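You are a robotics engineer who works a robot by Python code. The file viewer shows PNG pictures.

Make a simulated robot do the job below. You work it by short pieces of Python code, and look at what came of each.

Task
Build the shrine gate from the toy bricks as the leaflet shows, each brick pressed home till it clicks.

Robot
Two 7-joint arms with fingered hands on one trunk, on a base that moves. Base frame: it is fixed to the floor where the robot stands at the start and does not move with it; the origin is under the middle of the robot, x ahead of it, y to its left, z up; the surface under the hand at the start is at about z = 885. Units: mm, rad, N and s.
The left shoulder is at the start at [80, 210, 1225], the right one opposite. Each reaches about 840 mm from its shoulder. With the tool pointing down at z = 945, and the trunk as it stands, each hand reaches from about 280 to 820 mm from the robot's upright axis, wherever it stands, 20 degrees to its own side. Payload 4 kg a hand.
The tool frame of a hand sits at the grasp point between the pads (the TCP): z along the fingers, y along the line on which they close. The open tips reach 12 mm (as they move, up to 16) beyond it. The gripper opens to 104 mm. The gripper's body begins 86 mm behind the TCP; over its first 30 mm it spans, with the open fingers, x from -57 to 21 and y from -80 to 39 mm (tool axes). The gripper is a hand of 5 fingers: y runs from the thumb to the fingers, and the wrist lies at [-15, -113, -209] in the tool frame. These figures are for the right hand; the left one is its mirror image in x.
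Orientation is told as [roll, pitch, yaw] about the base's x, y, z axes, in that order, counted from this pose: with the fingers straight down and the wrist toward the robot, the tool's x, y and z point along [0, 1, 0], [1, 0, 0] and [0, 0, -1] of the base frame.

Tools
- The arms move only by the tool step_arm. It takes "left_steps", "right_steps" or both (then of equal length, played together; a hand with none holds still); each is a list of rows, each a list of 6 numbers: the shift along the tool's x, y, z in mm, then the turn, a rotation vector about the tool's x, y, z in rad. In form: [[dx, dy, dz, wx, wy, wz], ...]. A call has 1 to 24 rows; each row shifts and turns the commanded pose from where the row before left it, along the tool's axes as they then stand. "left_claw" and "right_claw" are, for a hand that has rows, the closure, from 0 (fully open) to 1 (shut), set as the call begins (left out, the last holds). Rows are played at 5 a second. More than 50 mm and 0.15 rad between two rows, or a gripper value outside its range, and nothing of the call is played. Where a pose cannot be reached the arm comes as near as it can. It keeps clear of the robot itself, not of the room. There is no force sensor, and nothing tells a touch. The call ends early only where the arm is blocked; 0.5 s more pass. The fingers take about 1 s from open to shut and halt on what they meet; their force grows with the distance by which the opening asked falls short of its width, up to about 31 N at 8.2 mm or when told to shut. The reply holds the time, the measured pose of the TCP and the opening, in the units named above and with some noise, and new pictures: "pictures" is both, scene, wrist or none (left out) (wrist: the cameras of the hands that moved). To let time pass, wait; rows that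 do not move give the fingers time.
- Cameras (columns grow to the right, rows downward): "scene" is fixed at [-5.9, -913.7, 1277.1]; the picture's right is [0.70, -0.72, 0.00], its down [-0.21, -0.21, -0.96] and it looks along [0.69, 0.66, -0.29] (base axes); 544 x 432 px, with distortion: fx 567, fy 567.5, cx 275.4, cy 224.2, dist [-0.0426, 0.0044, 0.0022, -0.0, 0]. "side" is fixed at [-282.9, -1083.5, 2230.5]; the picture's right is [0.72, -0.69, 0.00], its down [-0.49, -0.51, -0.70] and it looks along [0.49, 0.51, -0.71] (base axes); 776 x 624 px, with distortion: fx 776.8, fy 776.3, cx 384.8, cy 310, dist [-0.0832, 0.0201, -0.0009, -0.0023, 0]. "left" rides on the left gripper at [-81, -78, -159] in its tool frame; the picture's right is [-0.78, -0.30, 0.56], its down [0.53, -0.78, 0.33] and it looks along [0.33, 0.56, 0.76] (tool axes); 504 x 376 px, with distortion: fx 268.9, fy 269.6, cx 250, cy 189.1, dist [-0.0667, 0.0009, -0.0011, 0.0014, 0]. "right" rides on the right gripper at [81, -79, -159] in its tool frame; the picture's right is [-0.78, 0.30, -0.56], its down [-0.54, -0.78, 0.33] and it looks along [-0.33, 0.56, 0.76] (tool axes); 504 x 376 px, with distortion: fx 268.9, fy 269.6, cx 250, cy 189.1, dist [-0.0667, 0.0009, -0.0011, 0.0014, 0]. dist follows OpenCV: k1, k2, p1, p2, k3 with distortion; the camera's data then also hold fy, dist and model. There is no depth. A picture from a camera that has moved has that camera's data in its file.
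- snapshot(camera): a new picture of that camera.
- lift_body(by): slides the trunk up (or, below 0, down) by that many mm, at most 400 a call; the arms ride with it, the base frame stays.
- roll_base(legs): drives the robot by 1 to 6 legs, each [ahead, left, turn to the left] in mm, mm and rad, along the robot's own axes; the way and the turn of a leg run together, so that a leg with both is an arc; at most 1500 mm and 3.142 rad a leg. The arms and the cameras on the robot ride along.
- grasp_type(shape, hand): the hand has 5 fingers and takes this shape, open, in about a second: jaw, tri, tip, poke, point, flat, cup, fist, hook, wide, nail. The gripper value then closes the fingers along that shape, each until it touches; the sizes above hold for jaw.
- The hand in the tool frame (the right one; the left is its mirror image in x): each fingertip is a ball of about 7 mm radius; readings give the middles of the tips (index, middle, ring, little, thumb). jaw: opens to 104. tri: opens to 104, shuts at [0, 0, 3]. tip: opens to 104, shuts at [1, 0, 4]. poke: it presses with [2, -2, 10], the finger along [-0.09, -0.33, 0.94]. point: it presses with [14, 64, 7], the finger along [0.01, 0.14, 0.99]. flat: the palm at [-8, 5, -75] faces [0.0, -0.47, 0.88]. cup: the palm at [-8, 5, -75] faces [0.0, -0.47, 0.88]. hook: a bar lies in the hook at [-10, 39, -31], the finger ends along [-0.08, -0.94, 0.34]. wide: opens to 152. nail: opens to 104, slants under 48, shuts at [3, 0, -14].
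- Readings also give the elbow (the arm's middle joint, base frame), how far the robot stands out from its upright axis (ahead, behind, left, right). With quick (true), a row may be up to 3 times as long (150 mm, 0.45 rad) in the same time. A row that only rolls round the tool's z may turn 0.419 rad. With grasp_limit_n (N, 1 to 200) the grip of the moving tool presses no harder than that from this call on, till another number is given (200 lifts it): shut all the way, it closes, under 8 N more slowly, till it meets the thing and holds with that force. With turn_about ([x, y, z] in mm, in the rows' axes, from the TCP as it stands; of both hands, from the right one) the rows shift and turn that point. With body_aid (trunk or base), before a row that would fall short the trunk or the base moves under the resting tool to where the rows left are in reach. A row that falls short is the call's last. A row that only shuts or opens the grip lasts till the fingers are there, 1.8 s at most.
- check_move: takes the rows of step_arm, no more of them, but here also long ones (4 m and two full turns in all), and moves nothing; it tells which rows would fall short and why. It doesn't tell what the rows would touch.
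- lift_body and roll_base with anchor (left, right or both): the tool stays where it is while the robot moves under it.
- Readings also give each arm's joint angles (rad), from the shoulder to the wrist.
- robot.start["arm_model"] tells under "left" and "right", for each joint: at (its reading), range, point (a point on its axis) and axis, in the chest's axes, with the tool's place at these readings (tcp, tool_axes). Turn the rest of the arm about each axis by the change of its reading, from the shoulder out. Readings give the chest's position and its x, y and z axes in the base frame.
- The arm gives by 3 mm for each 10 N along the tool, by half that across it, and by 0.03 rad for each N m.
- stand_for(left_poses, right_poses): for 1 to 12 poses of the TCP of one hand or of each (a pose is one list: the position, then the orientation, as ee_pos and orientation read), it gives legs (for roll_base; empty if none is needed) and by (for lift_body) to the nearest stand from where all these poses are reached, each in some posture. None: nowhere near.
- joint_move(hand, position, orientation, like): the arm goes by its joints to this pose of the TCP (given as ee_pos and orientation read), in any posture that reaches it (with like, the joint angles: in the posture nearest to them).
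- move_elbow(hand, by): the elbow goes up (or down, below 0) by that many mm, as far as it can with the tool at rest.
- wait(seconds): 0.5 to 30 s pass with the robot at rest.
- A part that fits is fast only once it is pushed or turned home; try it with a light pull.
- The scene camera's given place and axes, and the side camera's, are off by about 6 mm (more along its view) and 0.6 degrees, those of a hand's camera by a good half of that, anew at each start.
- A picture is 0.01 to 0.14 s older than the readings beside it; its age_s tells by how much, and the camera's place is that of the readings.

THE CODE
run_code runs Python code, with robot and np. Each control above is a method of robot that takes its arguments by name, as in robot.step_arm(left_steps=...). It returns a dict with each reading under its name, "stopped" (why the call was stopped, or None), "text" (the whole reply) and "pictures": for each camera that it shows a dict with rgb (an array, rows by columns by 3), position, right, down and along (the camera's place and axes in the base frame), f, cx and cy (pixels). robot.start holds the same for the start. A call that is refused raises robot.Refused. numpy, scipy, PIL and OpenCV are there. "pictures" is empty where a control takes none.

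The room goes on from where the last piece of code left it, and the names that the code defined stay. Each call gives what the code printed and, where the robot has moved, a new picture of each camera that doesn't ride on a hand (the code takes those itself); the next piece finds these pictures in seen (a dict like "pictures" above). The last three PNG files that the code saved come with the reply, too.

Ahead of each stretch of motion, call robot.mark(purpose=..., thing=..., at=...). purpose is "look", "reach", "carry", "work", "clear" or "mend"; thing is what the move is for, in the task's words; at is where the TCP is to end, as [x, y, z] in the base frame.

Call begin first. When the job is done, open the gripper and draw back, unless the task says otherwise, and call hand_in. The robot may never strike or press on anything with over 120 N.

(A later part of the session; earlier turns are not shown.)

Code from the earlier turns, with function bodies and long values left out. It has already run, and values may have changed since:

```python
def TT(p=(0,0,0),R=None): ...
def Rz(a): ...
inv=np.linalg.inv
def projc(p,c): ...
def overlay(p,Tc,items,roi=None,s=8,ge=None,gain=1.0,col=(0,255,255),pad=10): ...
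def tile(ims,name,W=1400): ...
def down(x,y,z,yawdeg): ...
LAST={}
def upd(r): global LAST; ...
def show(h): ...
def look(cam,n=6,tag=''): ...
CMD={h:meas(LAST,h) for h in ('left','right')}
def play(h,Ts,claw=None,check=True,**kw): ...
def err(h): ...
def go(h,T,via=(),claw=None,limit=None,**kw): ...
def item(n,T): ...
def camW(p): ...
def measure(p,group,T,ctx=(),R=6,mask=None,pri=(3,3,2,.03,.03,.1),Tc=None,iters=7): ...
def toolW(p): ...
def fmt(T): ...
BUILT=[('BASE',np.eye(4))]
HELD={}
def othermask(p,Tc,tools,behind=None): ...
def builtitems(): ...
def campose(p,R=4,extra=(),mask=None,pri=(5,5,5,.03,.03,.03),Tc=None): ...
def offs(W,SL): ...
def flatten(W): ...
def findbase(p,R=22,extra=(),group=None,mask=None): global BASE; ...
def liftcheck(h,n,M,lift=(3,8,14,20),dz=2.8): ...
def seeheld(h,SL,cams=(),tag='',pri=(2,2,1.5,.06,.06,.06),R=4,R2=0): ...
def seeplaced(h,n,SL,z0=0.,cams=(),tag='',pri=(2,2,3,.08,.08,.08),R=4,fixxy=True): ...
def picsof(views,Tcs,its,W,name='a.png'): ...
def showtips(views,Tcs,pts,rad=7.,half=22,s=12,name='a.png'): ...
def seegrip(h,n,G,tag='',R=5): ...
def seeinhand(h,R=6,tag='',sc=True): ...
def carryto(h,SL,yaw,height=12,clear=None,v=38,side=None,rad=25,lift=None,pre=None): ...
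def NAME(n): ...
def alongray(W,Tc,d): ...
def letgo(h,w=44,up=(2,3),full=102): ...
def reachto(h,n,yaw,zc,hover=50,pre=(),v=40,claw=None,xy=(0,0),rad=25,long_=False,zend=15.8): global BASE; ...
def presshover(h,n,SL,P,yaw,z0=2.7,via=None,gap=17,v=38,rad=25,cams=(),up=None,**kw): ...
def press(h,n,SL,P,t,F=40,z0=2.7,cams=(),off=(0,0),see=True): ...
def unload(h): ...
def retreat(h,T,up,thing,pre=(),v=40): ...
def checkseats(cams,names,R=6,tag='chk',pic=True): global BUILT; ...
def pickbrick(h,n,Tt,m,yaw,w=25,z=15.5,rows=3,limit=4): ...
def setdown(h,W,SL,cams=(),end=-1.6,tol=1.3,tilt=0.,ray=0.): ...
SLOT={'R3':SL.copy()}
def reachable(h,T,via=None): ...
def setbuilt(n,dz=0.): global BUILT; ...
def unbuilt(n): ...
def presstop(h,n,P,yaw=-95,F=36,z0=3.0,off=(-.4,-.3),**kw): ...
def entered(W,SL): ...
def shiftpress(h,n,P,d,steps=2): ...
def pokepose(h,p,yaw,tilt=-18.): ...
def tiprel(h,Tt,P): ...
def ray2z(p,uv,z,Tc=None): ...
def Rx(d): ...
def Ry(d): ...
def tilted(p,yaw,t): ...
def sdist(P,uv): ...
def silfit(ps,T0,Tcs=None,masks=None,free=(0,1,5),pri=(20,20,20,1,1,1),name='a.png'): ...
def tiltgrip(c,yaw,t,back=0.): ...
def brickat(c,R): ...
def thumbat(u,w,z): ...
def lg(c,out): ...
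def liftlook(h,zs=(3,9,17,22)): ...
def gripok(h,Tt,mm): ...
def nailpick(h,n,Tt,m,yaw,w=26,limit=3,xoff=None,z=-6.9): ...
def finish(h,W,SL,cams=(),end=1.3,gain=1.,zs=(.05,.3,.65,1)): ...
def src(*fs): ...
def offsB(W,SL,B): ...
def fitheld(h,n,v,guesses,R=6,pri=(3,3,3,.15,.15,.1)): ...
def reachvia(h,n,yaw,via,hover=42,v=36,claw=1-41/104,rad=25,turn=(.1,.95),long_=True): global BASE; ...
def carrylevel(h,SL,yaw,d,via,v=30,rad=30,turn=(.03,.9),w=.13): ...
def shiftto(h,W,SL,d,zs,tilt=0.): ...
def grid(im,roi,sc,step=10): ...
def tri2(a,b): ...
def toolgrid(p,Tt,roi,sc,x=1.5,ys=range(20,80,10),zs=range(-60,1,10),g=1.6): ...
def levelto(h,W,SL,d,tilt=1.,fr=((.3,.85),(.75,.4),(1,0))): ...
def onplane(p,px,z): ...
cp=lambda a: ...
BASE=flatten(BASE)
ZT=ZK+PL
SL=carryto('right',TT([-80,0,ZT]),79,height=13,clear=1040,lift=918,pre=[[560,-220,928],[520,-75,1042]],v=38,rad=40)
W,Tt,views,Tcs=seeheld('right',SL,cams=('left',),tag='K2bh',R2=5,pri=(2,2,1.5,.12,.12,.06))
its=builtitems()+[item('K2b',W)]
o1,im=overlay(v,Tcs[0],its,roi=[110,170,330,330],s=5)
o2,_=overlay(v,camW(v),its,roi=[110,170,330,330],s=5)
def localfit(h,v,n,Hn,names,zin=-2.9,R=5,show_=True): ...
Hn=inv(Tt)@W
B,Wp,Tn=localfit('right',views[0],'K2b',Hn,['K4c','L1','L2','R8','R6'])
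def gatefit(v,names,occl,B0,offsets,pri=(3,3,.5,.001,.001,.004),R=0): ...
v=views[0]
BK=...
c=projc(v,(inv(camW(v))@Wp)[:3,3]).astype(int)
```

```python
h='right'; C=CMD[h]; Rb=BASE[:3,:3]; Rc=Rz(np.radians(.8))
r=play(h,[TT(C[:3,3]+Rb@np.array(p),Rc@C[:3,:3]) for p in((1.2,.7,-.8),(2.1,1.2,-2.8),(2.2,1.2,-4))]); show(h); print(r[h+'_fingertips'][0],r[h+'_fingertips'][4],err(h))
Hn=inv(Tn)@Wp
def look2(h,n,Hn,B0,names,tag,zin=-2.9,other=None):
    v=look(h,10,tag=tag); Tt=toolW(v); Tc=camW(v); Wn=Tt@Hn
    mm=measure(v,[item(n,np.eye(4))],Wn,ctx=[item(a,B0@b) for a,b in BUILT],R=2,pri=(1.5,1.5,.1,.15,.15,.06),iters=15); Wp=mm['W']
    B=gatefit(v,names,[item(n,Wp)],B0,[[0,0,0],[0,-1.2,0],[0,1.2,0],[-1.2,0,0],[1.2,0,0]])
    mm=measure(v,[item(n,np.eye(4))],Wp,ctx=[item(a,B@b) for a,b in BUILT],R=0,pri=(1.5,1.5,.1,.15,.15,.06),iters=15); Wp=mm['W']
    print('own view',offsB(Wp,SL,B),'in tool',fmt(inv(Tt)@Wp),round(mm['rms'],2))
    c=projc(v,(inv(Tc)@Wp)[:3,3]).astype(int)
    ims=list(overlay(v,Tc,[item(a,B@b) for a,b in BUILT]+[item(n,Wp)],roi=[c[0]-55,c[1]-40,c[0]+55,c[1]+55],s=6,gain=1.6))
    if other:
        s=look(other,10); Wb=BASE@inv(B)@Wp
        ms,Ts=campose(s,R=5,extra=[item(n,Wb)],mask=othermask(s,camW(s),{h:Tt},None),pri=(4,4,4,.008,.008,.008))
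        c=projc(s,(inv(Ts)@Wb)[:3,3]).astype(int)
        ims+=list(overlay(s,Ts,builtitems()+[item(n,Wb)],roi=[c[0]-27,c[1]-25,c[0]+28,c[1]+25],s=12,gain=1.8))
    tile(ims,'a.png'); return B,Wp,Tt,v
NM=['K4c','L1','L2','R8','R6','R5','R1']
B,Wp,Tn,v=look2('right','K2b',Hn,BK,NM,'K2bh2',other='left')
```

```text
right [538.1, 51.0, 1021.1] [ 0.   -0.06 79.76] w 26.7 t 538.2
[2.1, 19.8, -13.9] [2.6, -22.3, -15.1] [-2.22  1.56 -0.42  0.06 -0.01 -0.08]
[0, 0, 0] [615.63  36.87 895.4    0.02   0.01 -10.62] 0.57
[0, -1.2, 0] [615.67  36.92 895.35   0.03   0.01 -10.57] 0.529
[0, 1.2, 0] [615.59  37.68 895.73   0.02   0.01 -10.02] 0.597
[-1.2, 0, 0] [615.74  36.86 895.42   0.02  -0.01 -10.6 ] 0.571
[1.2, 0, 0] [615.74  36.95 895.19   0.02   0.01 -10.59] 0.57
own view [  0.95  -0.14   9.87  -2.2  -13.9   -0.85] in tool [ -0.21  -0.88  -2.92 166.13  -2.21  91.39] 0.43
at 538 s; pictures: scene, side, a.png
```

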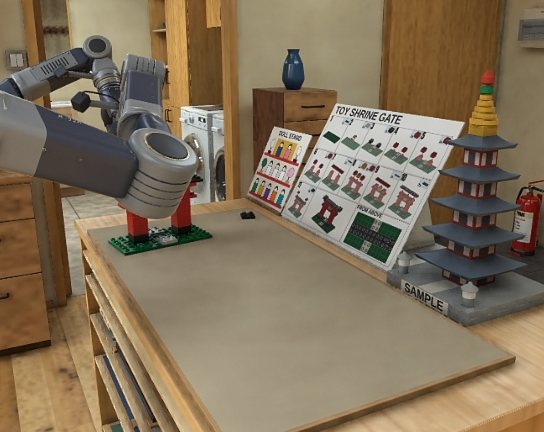

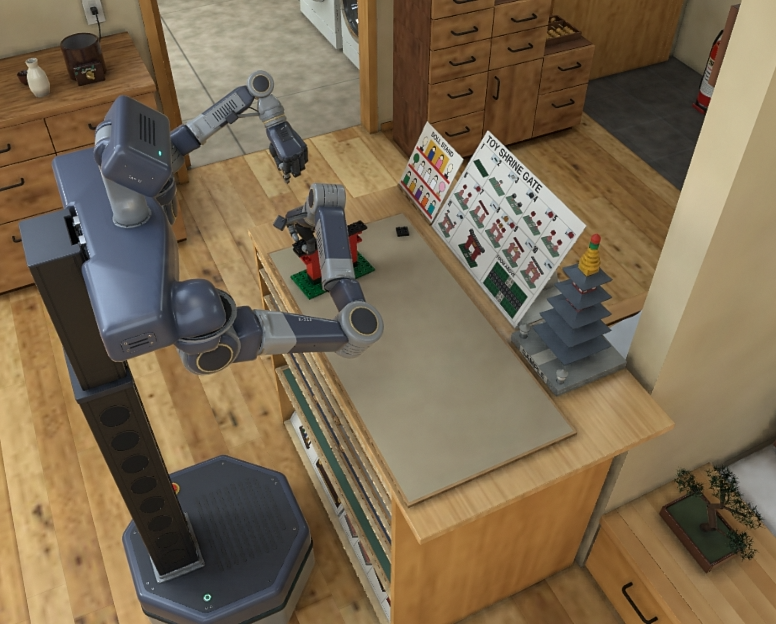

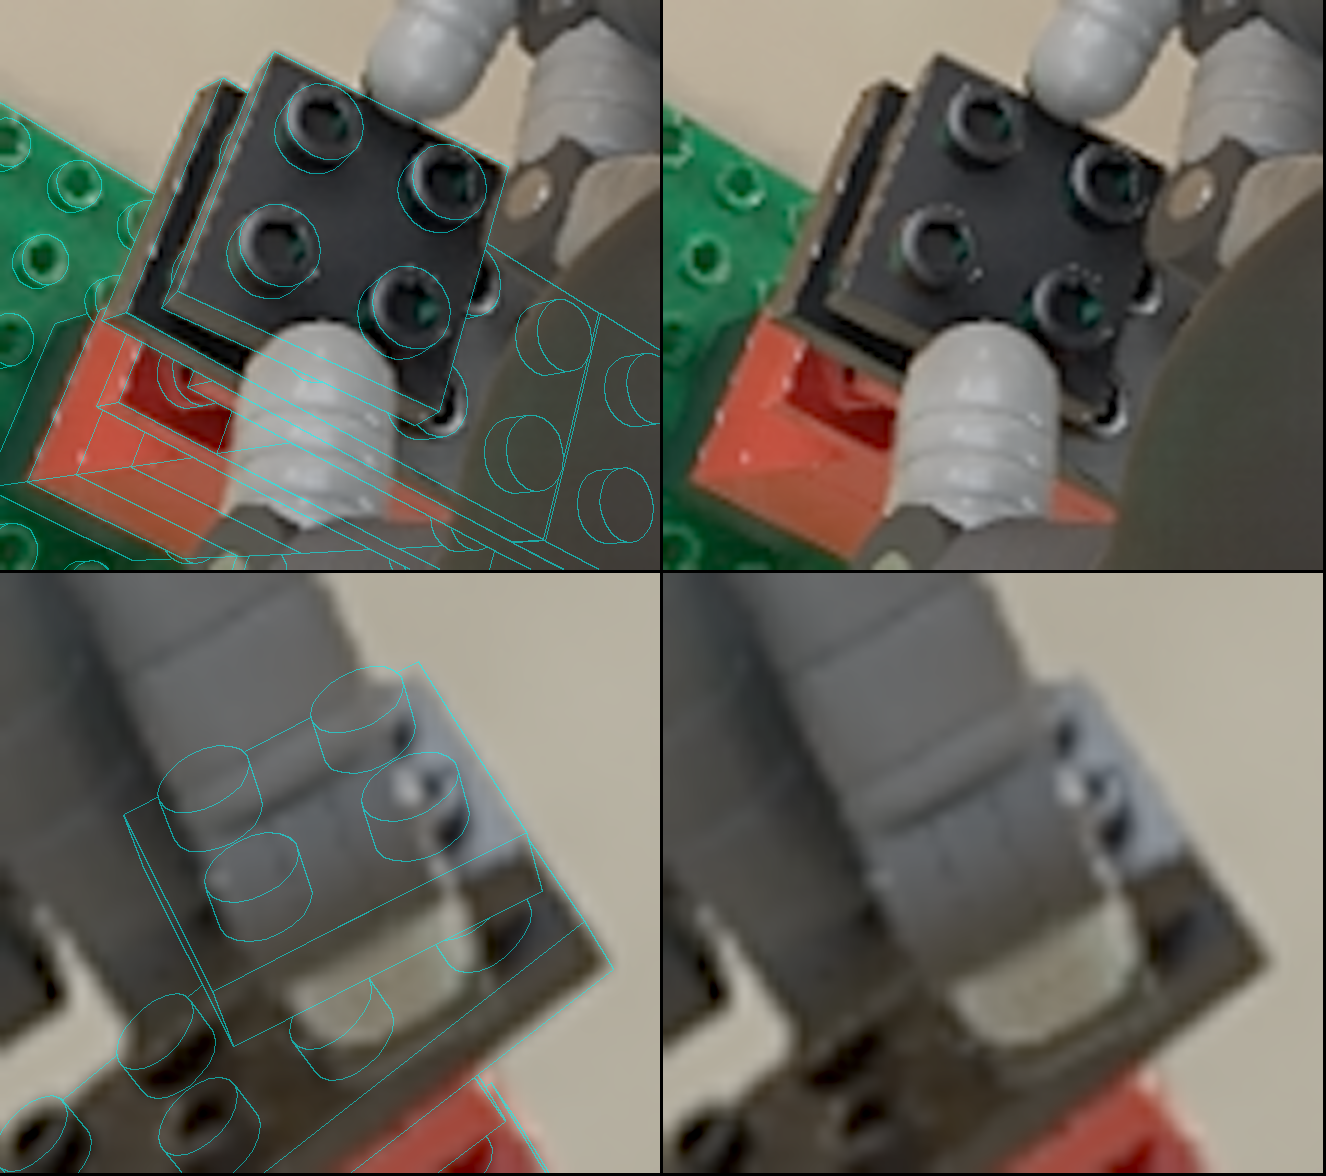

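```python
h='right'; C=CMD[h]; Rc=Rz(np.radians(.6))
r=play(h,[TT(C[:3,3]+Rb@np.array(p),Rc@C[:3,:3]) for p in((0,-.1,-1),(0,-.2,-2.8),(0,-.2,-4.6),(0,-.2,-6.2),(0,-.2,-7.4))]); show(h); print(r[h+'_fingertips'][0],r[h+'_fingertips'][4],err(h))
v=look(h,10,tag='K2bset'); Tt=toolW(v)
Hn=inv(Tt)@B@TT([0,0,3.3])@SL; print(fmt(Hn))
B,Wp,Tn,v=look2('right','K2b',Hn,B,NM,'K2bset',other='left')
```

```text
right [538.3, 49.4, 1015.8] [ 0.11 -0.23 80.56] w 27.3 t 539.5
[2.1, 21.6, -14.0] [2.6, -22.3, -15.1] [-1.99  0.15  1.68  0.24  0.08  0.13]
[  0.77   0.49  -3.33 179.89  -0.09  91.11]
[0, 0, 0] [615.35  36.45 895.08   0.04   0.02 -10.19] 0.618
[0, -1.2, 0] [615.03  35.82 895.51   0.06   0.04 -10.62] 0.538
[0, 1.2, 0] [615.68  38.12 895.29   0.09   0.02 -10.43] 0.7
[-1.2, 0, 0] [615.33  36.15 895.19   0.05   0.01 -10.42] 0.629
[1.2, 0, 0] [617.81  35.69 895.72   0.02  -0.02 -10.3 ] 0.699
own view [ 0.13 -0.23  3.1  -1.34 -1.02  0.02] in tool [  1.02  -0.93  -3.33 178.9   -1.4   91.16] 0.36
at 539 s; pictures: scene, side, a.png
```

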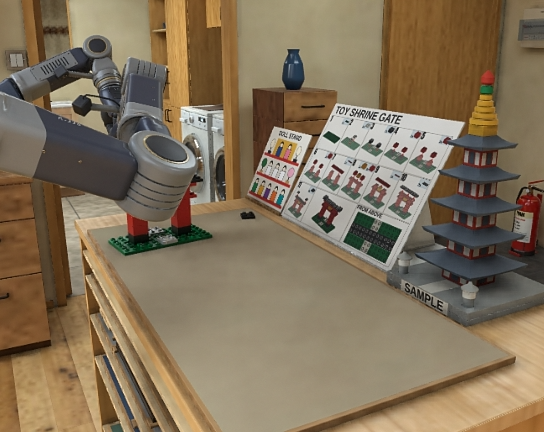

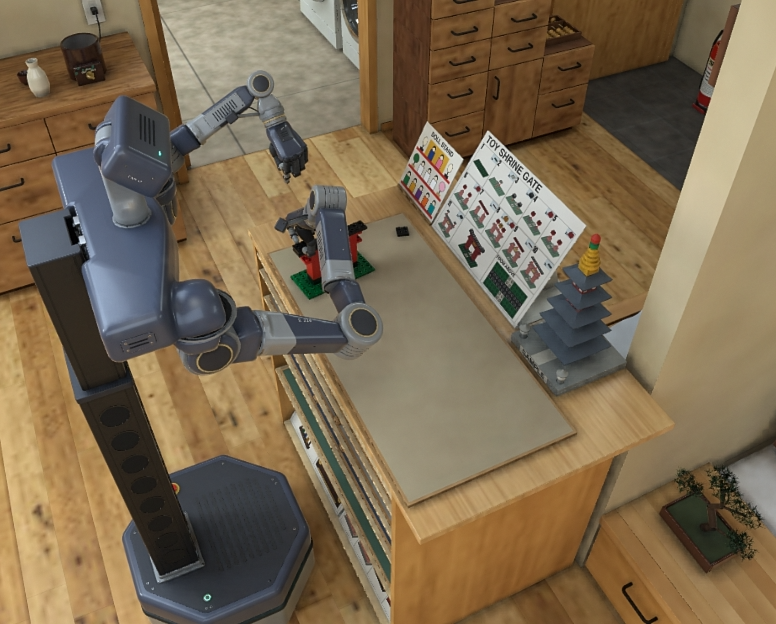

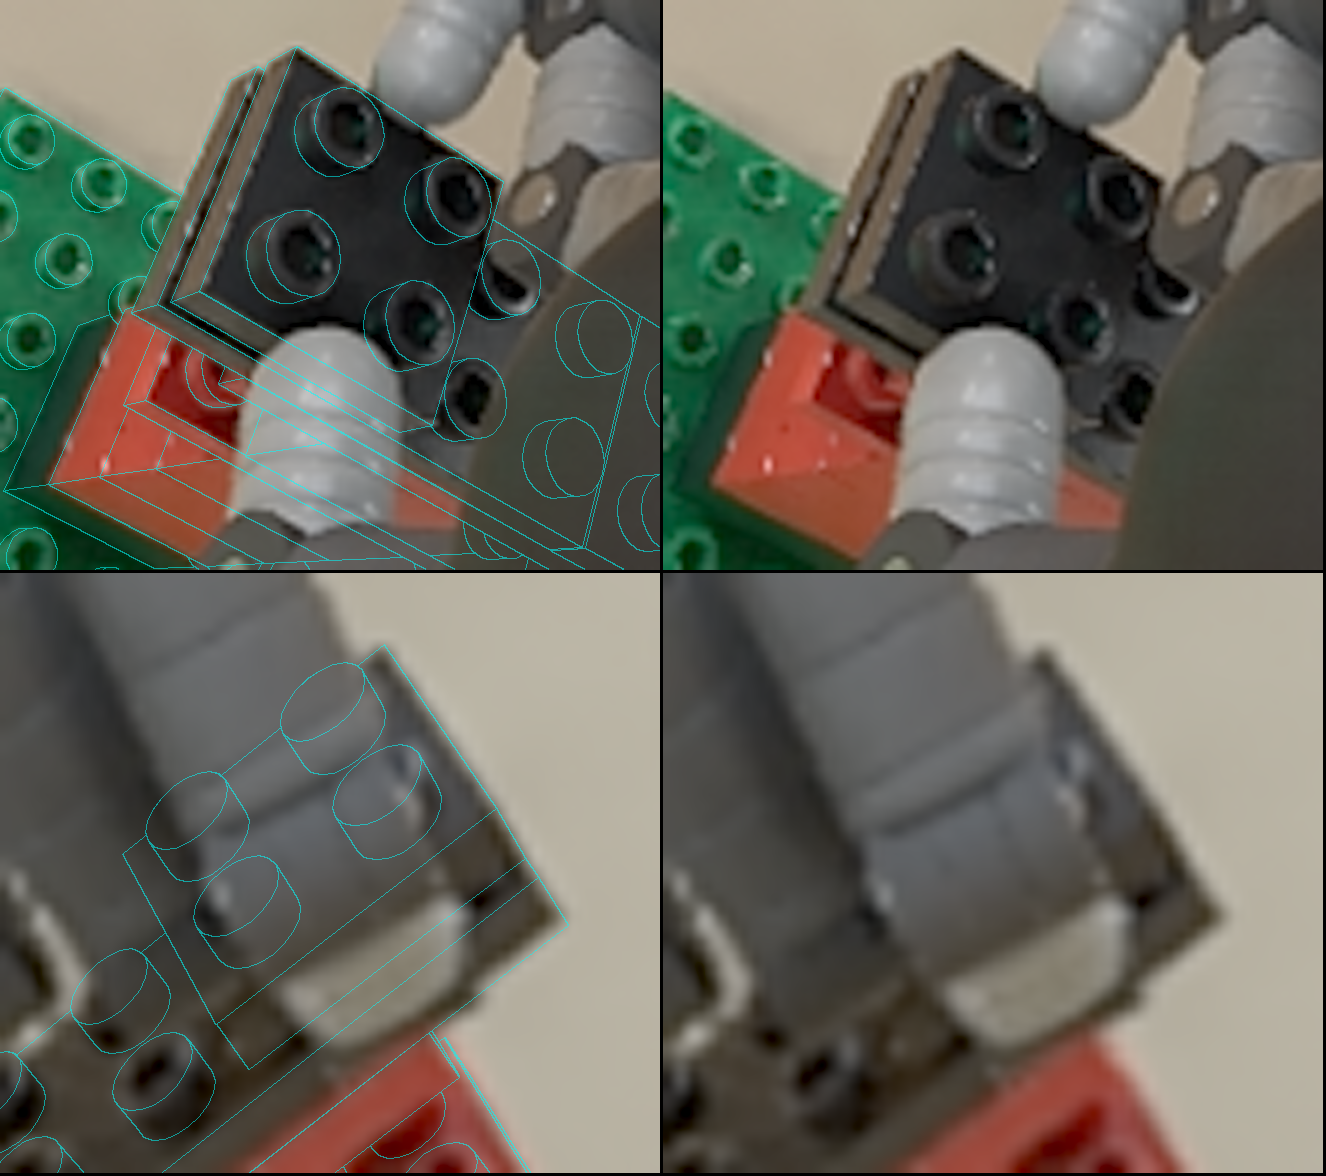

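```python
SLOT['K2b']=SL.copy()
letgo('right',w=40,up=(1.5,2,2),full=104); setbuilt('K2b',3.3)
findbase(look('left'),R=8)
WAITR=down(592,-195,1028,80)
C=CMD['right']; robot.mark(purpose='clear',thing=NAME('K2b'),at=[592.,-195.,1028.])
r=go('right',WAITR,via=[[C[0,3],C[1,3],1058],[560,-60,1056]],rad=18,v=36,turn=(.2,1)); print(r['right_elbow'])
vs=checkseats(['left','right'],['K2b'],R=8)
robot.mark(purpose='reach',thing=NAME('K2a'),at=[857.,31.,888.])
upd(robot.grasp_type(shape='nail',hand='left')); show('left')
v,Tt,m=reachvia('left','K2a',-36,[[835,65,985]],rad=60,turn=(0,.95),hover=40,v=38,long_=False)
```

```text
right [538.1, 48.9, 1015.8] [ 0.11 -0.17 80.56] w 38.9 t 540.5
BASE [613.61  34.85 896.42   0.11  -0.03 -10.63] 0.37
right [589.9, -193.3, 1028.3] [-0.23  0.   80.1 ] w 40.8 t 543.0
  meas-cmd [-2.1   1.7   0.3  -0.04 -0.23  0.1 ]
[322.2, -400.8, 1118.4]
BASE [613.66  34.92 896.52  -0.01  -0.06 -10.64] 0.31
   left K2b [-0.08 -0.94 -0.37] 0.05 [0.21]
   right K2b [-0.36 -0.39 -0.59] 0.06 [0.31]
left [655.5, 246.0, 1059.9] [ -0.11  -0.17 -97.06] w 98.9 t 543.9
left [860.1, 31.5, 935.1] [  0.11   0.11 -35.75] w 41.1 t 547.1
  meas-cmd [ 1.31  0.62  1.54  0.16  0.03 -0.28]
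[-1.1, 27.1, -13.2] [-1.5, -27.6, -15.0] [522.8, 278.6, 1134.9]
K2a [857.17  30.62 894.94   0.01  -0.01 -35.05] 0.73 in tool [ -2.23  -1.58  41.98 179.87   0.23  89.55] true-cmd [1.03 0.46 3.35] [('K2a', 2.0)]
at 547 s; pictures: scene, side, a.png, b.png
```

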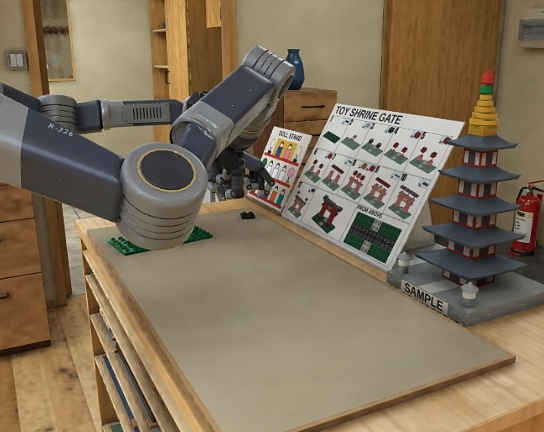

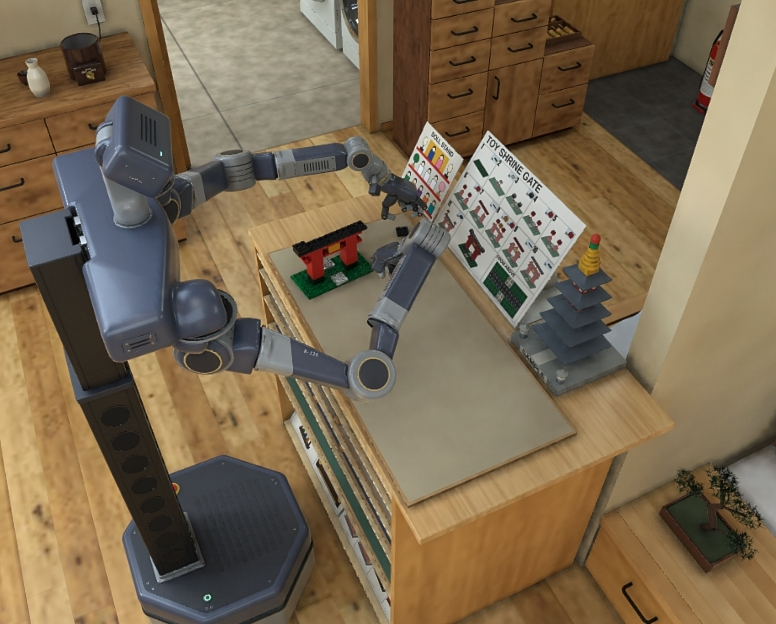

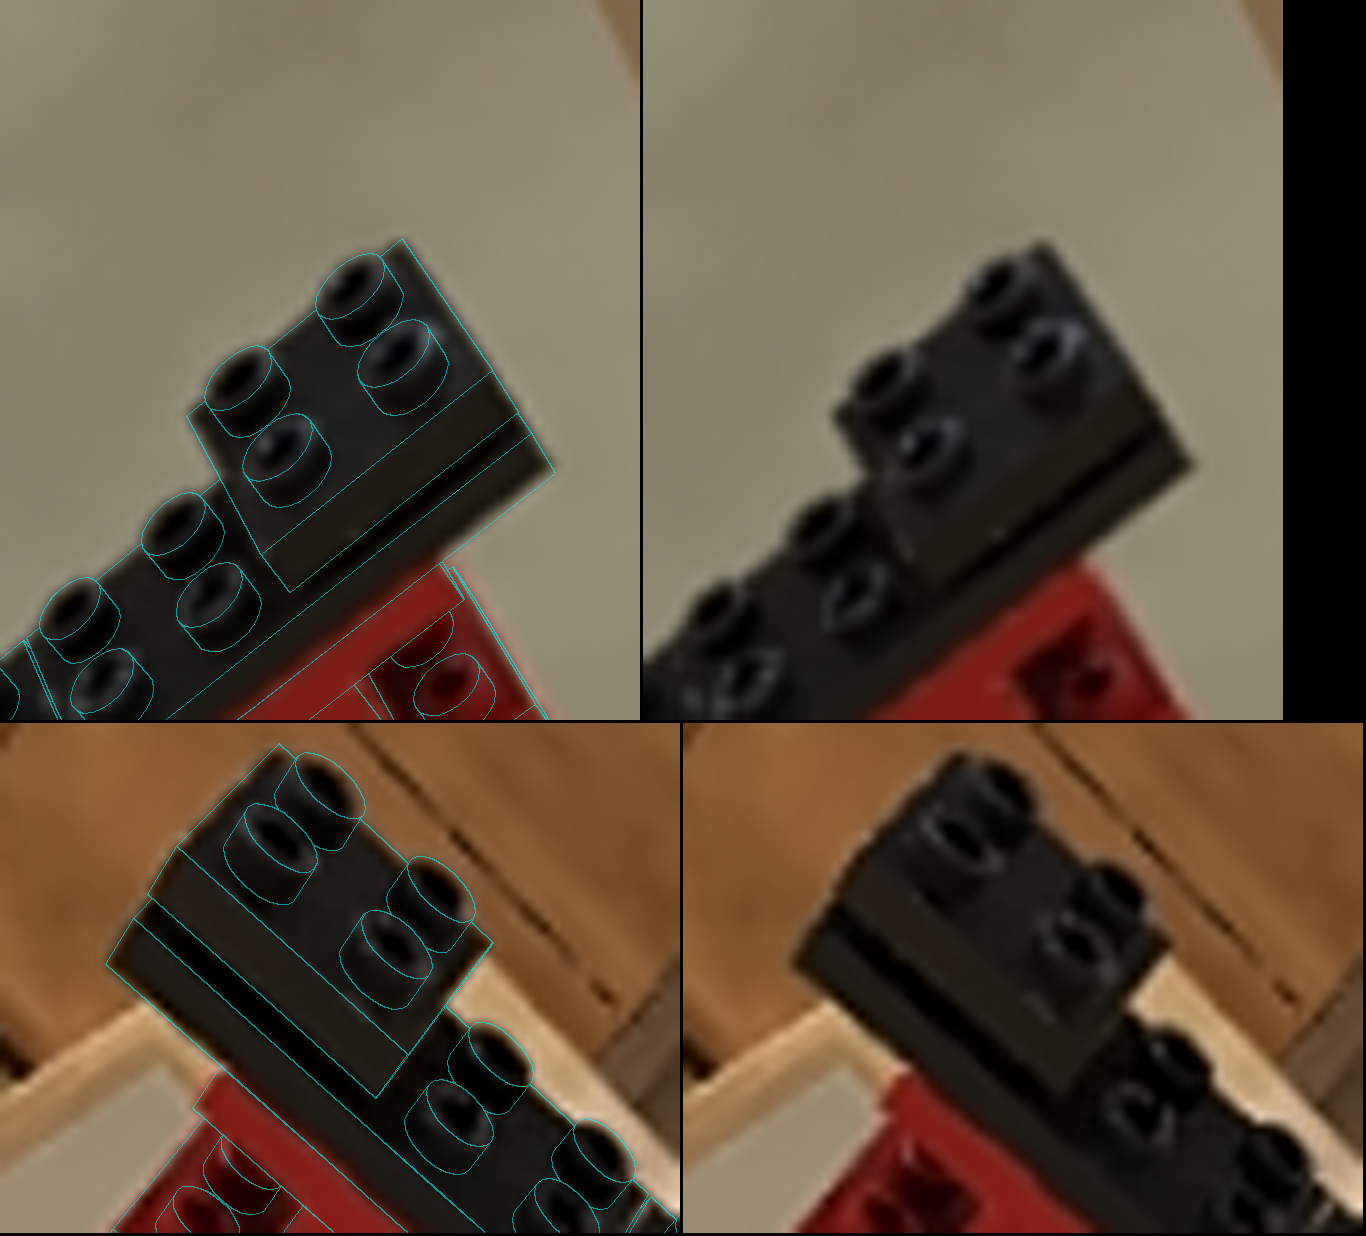

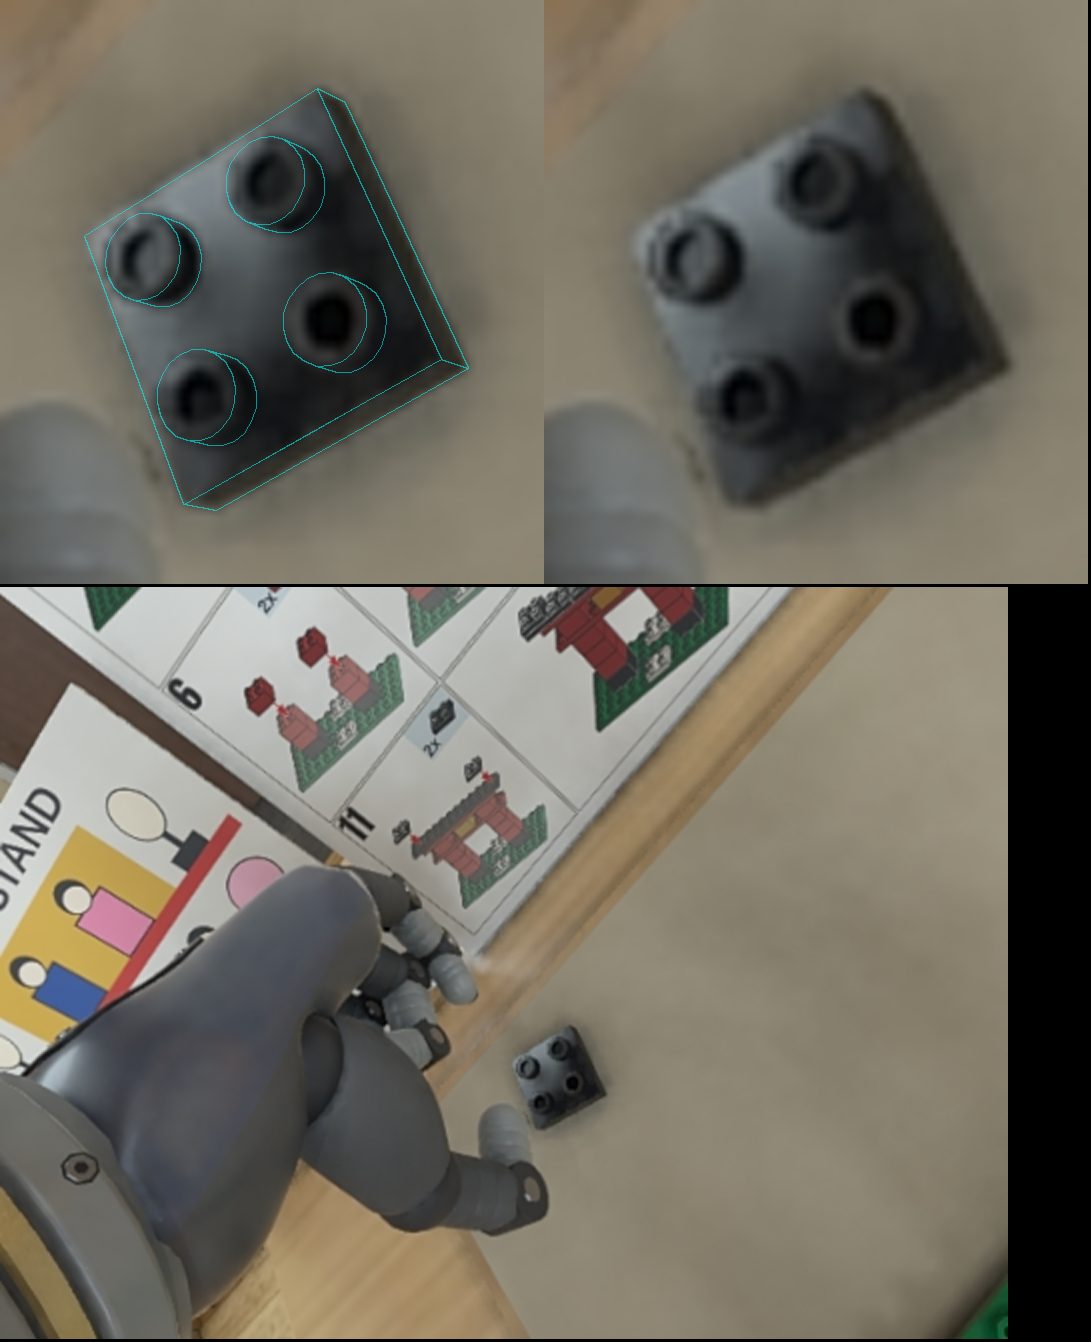

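```python
v,Tt,mm=nailpick('left','K2a',Tt,m,-36,xoff=-1.0,z=-7.8)
q=fmt(inv(Tt)@mm['W']); print(q)
if 25<LAST['left_grip_width']<32 and abs(q[0]+1)<2.5:
    robot.mark(purpose='carry',thing=NAME('K2a'),at=[693.,21.,1018.])
    v,Tt,mm=liftcheck('left','K2a',HELD['left'][1],lift=(2,5,10,16,21),dz=1.5)
```

```text
left [858.1, 30.7, 888.3] [ -0.11  -0.52 -35.18] w 41.4 t 548.6
[-1.1, 27.1, -13.2] [-1.5, -27.6, -15.0] [ 1.06 -0.04  4.52 -0.15 -0.25 -0.16]
left [858.9, 29.8, 886.7] [ -0.11  -0.57 -35.29] w 30.6 t 550.1
  tips [[-1.8, 20.5, -13.5], [8.3, -3.2, -52.3]] [-1.9, -23.6, -15.5] err [ 1.86 -0.94  2.92 -0.18 -0.3  -0.27]
held [  -0.01    0.07   -5.69 -179.2    -0.1    90.07] 0.47 [0.17 0.16 0.26] moved [ 3.15 -1.9   0.02  0.6  -0.54 -0.07]
[  -0.01    0.07   -5.69 -179.2    -0.1    90.07]
left [857.9, 30.1, 906.6] [ -0.17  -0.29 -35.12] w 26.9 t 551.5
[-1.7, 20.4, -14.5] [-1.9, -22.0, -14.7]
held [   0.06   -0.29   -2.84 -175.85    3.24   91.06] 0.37 [0.13 0.13 0.19]
at 552 s; pictures: scene, side, a.png
```

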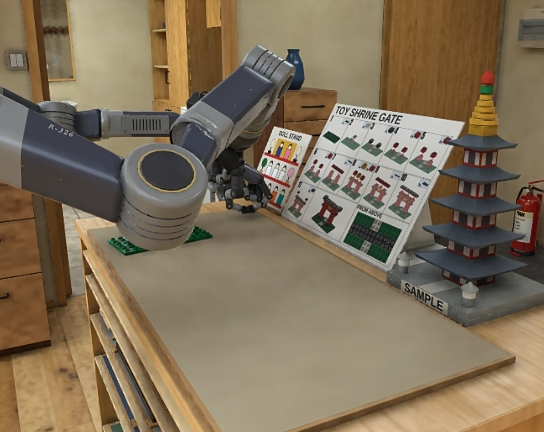

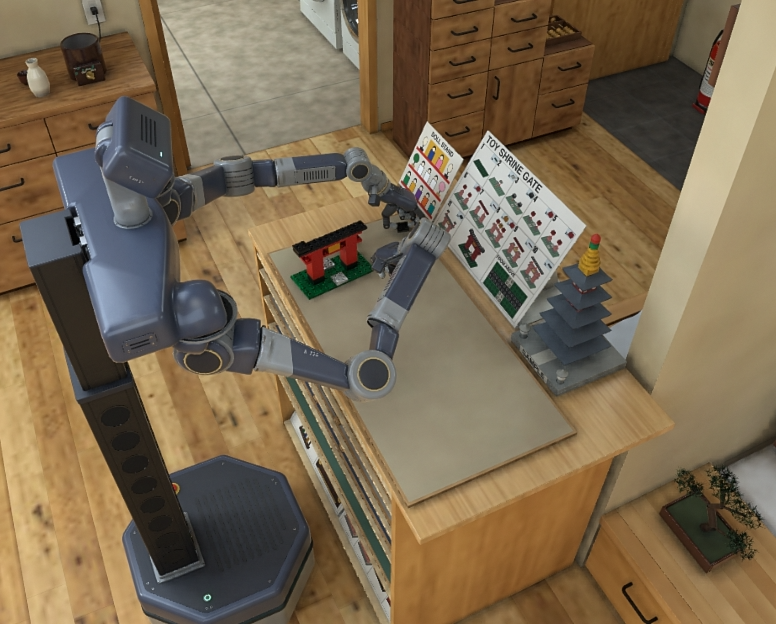

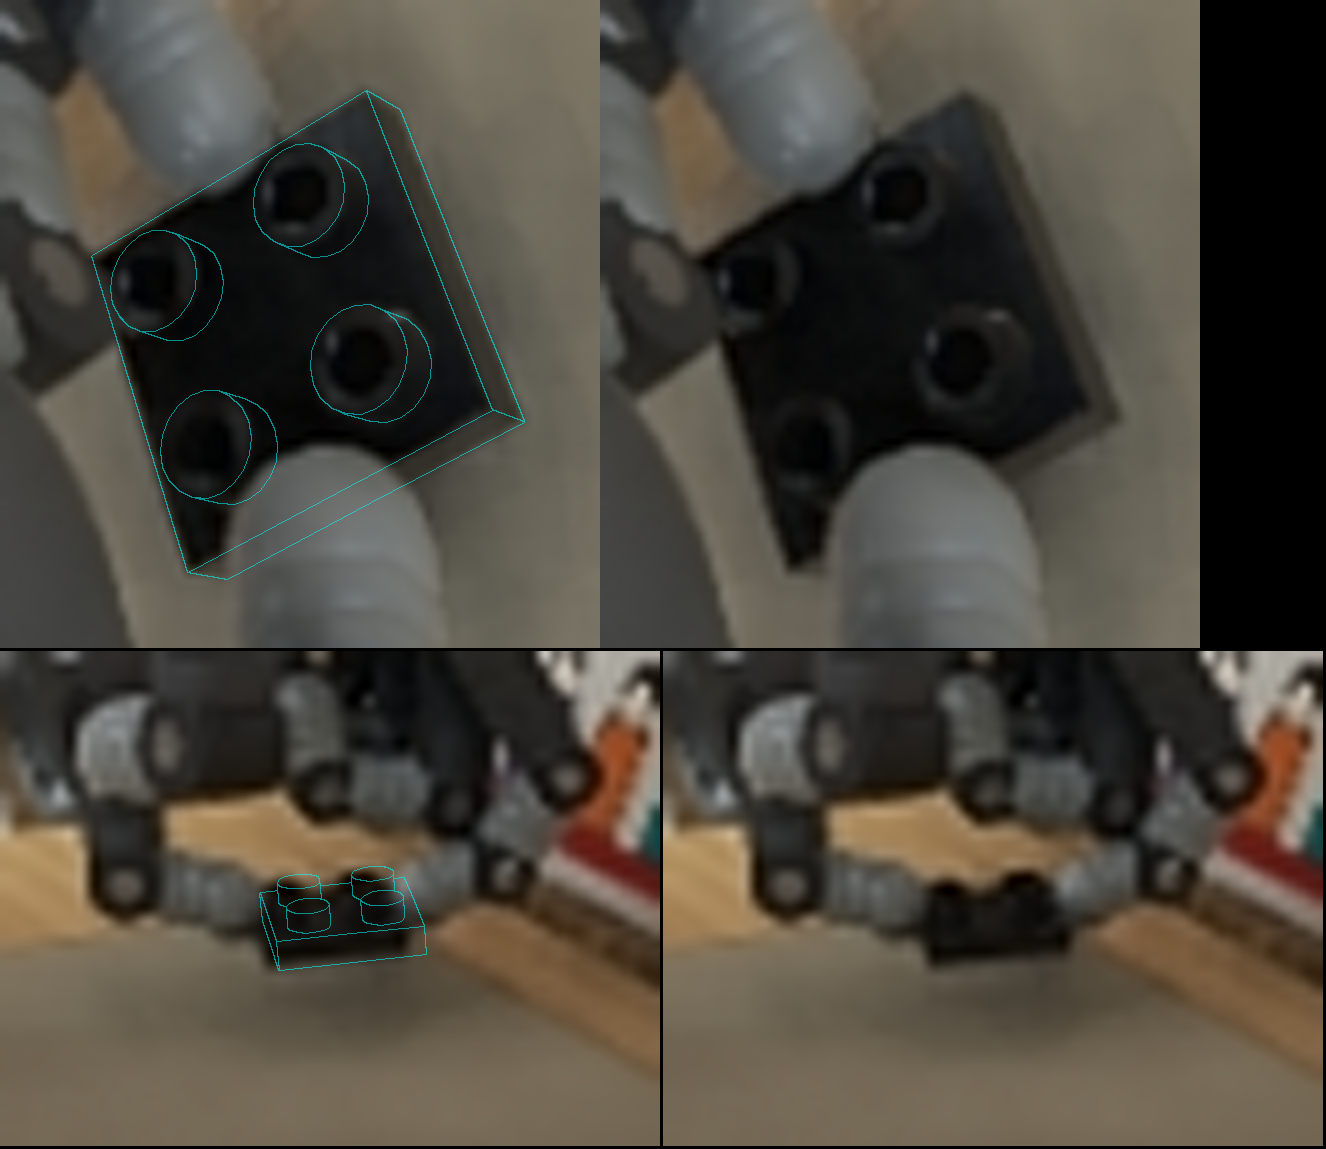

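```python
findbase(look('right'),R=6)
SL=carryto('left',TT([80,0,ZT]),-100,height=13,clear=1038,lift=960,pre=[[790,27,1040]],v=30,rad=40)
W,Tt,views,Tcs=seeheld('left',SL,cams=('right',),tag='K2ah',R2=5,pri=(2,2,1.5,.12,.12,.06))
```

```text
BASE [615.16  37.5  893.89  -0.28  -0.03 -10.8 ] 0.38
left [696.9, 21.7, 1027.3] [  -0.23    0.11 -100.04] w 26.8 t 554.6
  meas-cmd [ 1.57 -0.54  2.11  0.15  0.21 -0.07]
[[-1.7, 20.4, -14.5], [9.5, -2.5, -53.7]] [-1.9, -22.0, -14.7] [509.3, 321.3, 1145.5]
predicted [ 2.48  0.6  14.05 -3.37 -3.86 -0.01] basefit [0.39, 0.38]
seen [ 2.44  0.97 14.26 -3.74 -6.13  0.49] [0.09 0.08 0.16] [0.32, 0.51] in tool [   0.02   -0.66   -3.06 -173.57    3.6    90.74]
true-cmd [0.83 0.12 2.55]
at 555 s; pictures: scene, side, a.png
```

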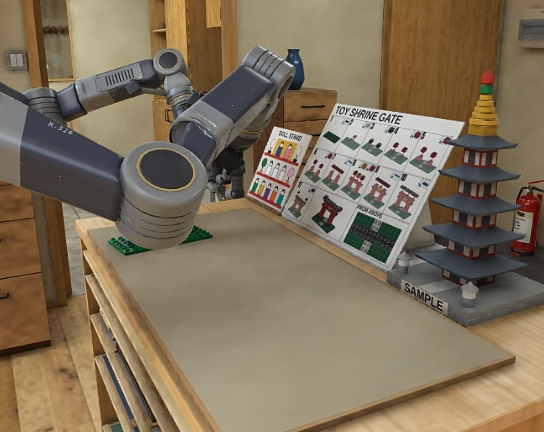

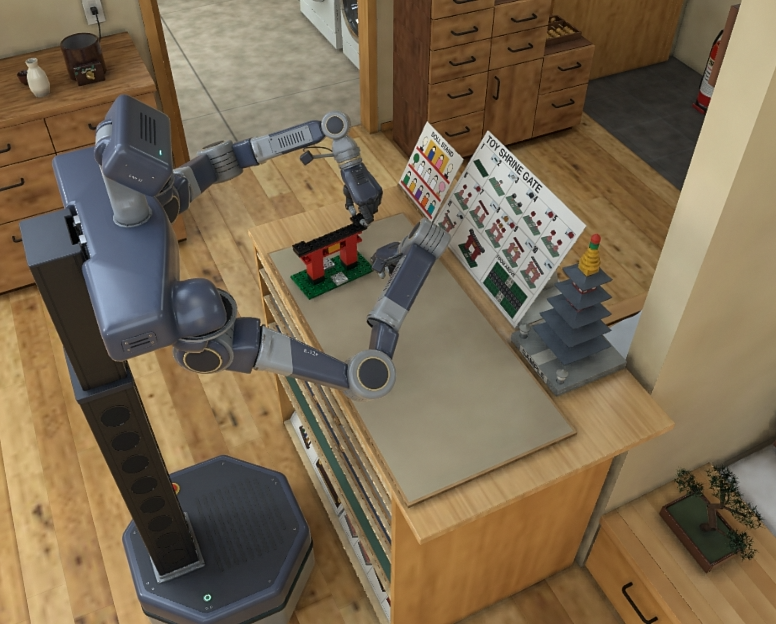

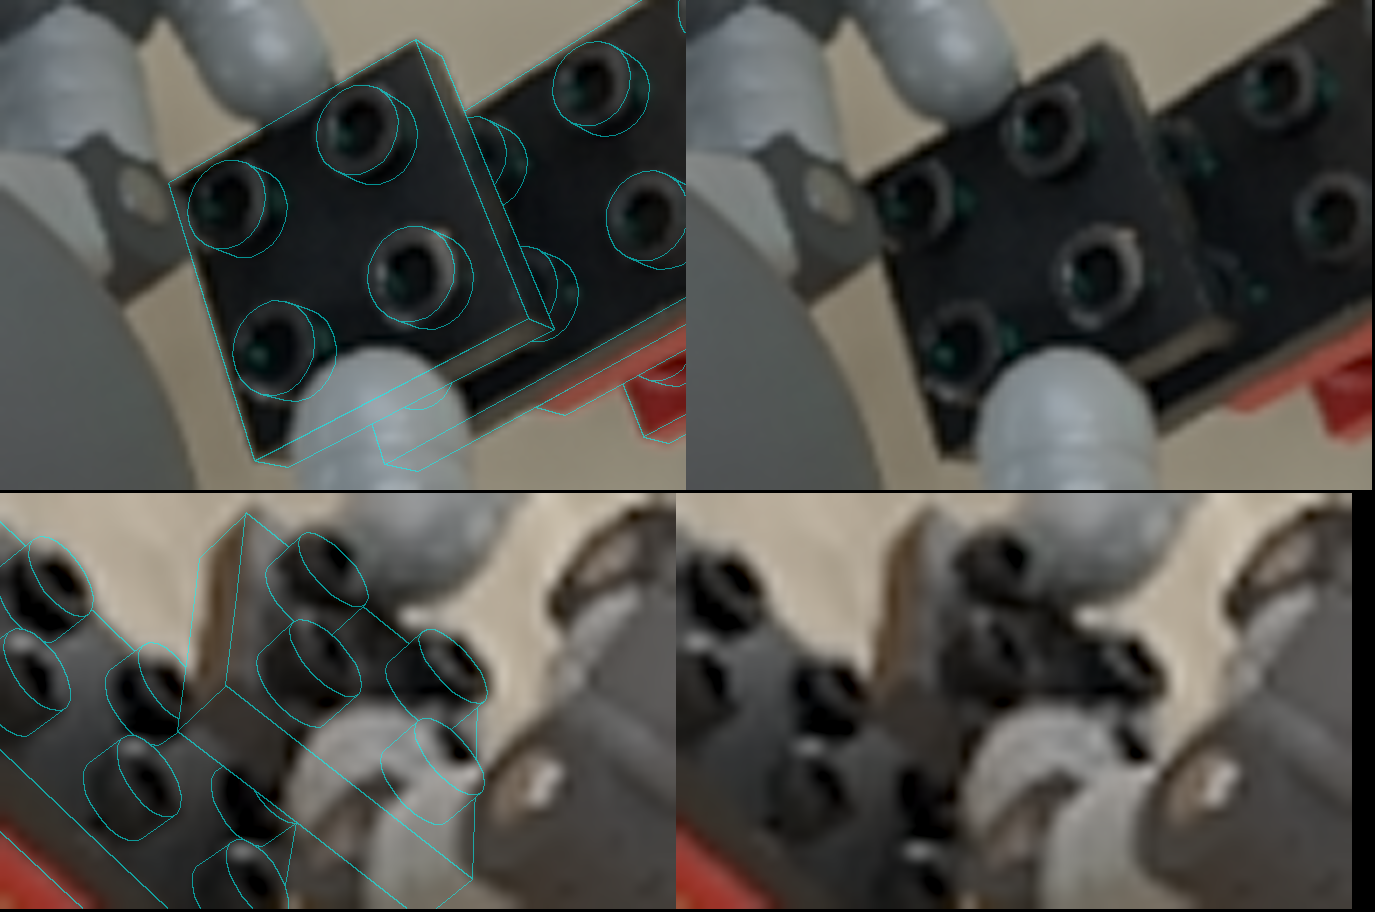

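```python
shiftto('left',W,SL,[.55,-.35,7.8],(.7,.25,0))
W,Tt,views,Tcs=seeheld('left',SL,cams=('right',),tag='K2ah2',R2=3,pri=(1.5,1.5,1.,.1,.1,.06))
o=offs(W,SL); pinch=o[:2]+5.4*np.sin(np.radians([o[4],-o[3]])); print('pinch',pinch)
```

```text
left [693.8, 22.1, 1021.6] [  -0.23    0.11 -100.55] w 26.8 t 555.5
[-1.7, 20.4, -14.5] [-1.9, -22.0, -14.7] [ 0.57  0.8   2.87  0.15  0.2  -0.3 ]
predicted [ 0.12  1.24  8.4  -4.21 -6.02  0.11] basefit [0.41, 0.39]
seen [-0.1   1.44  8.68 -4.   -6.18  0.16] [0.06 0.06 0.12] [0.29, 0.4] in tool [  -0.19   -0.86   -3.34 -173.41    3.39   90.68]
true-cmd [0.7  1.74 3.15]
pinch [-0.68132255  1.81668496]
at 556 s; pictures: scene, side, a.png
```

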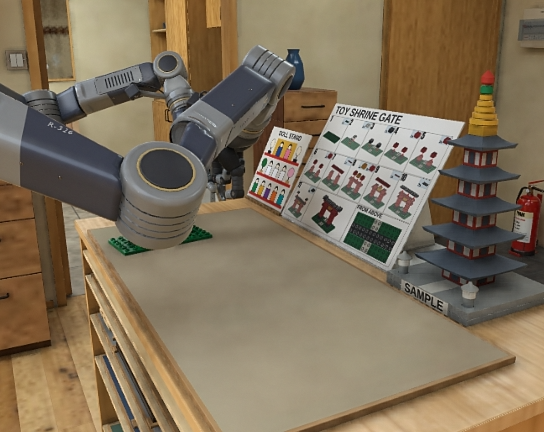

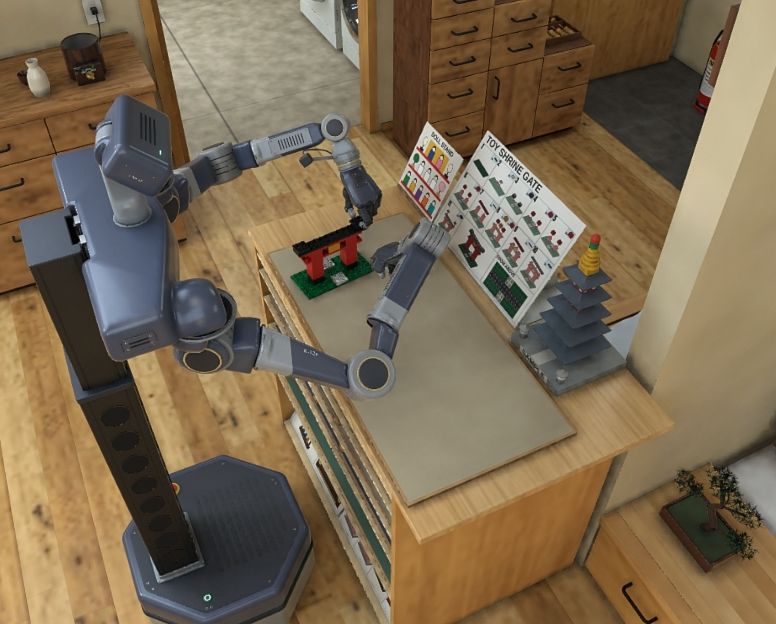

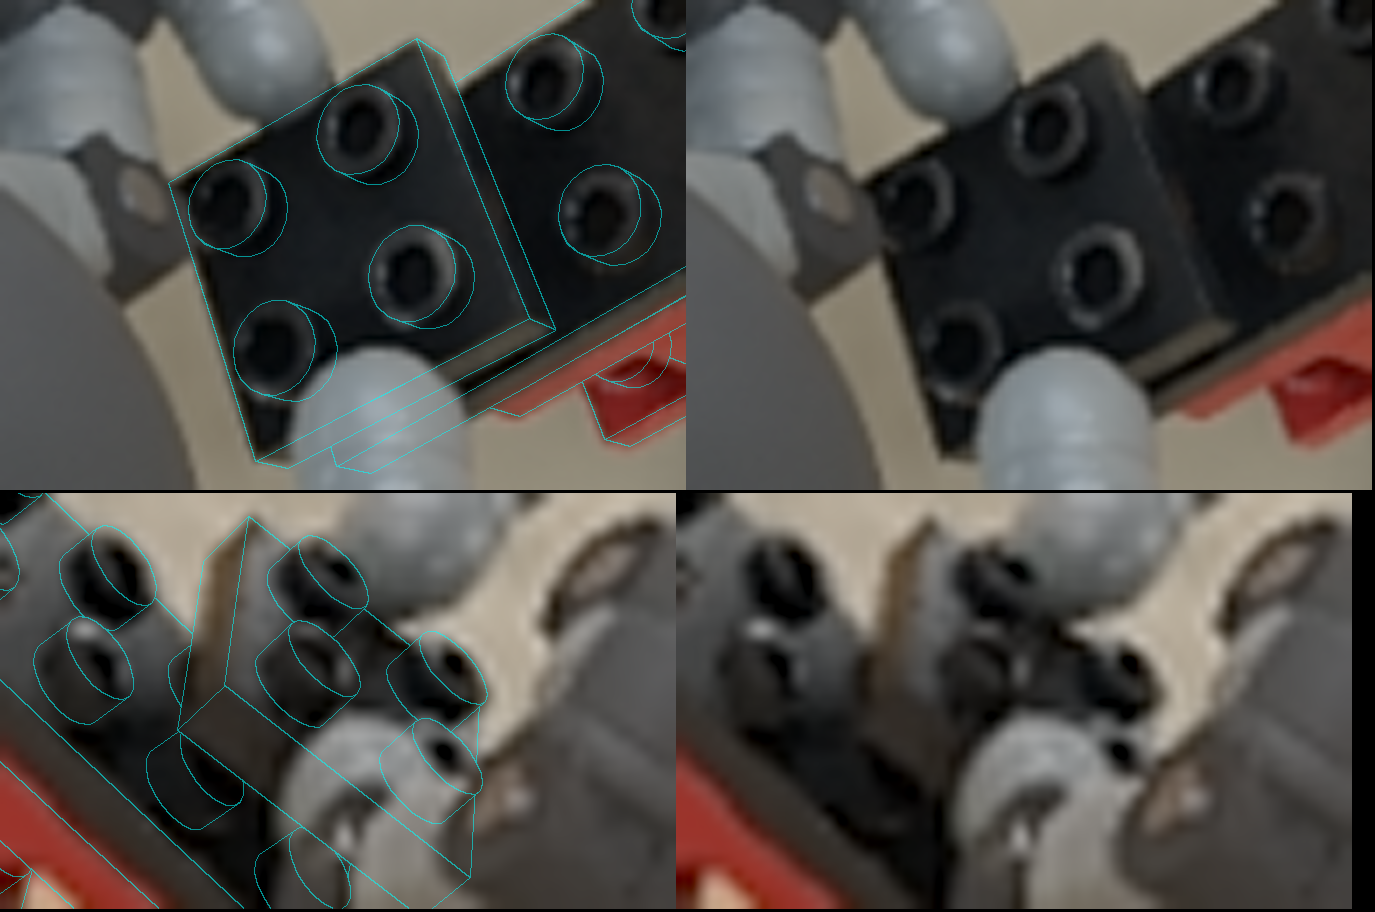

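```python
h='left'; C=CMD[h]; Rb=BASE[:3,:3]
r=play(h,[TT(C[:3,3]+Rb@np.array(p),C[:3,:3]) for p in((.4,-1.2,-.5),(.55,-1.7,-1.7))]); show(h); print(err(h))
W,Tt,views,Tcs=seeheld('left',SL,cams=('right',),tag='K2ah3',R2=3,pri=(1.5,1.5,1.,.1,.1,.06))
o=offs(W,SL); pinch=o[:2]+5.4*np.sin(np.radians([o[4],-o[3]])); print('pinch',pinch)
if np.hypot(*pinch)<1.25:
    C=CMD[h]; d=o[2]-1.5; dx=-.6*pinch
    r=play(h,[TT(C[:3,3]+Rb@np.r_[dx,-d*z],C[:3,:3]) for z in(.12,.42,.74,1)]); show(h); print(err(h))
    W,Tt,views,Tcs=seeplaced(h,'K2a',SL,z0=3.3,cams=('right',),tag='K2aset'); print('in tool',fmt(inv(Tt)@W))
    SLOT['K2a']=SL.copy(); ok=entered(W,SL)
```

```text
left [693.5, 18.8, 1019.1] [  -0.23    0.23 -100.55] w 26.8 t 556.3
[ 0.05 -0.73  2.07  0.27  0.18 -0.3 ]
predicted [ 0.69 -1.57  6.05 -3.47 -6.22  0.07] basefit [0.38, 0.38]
seen [ 0.78 -1.62  5.97 -3.36 -6.62  0.31] [0.08 0.08 0.15] [0.29, 0.46] in tool [  -0.11   -0.8    -3.25 -173.01    3.28   90.46]
true-cmd [0.7  0.44 2.22]
pinch [ 0.15746696 -1.30350894]
at 556 s; pictures: scene, side, a.png
```

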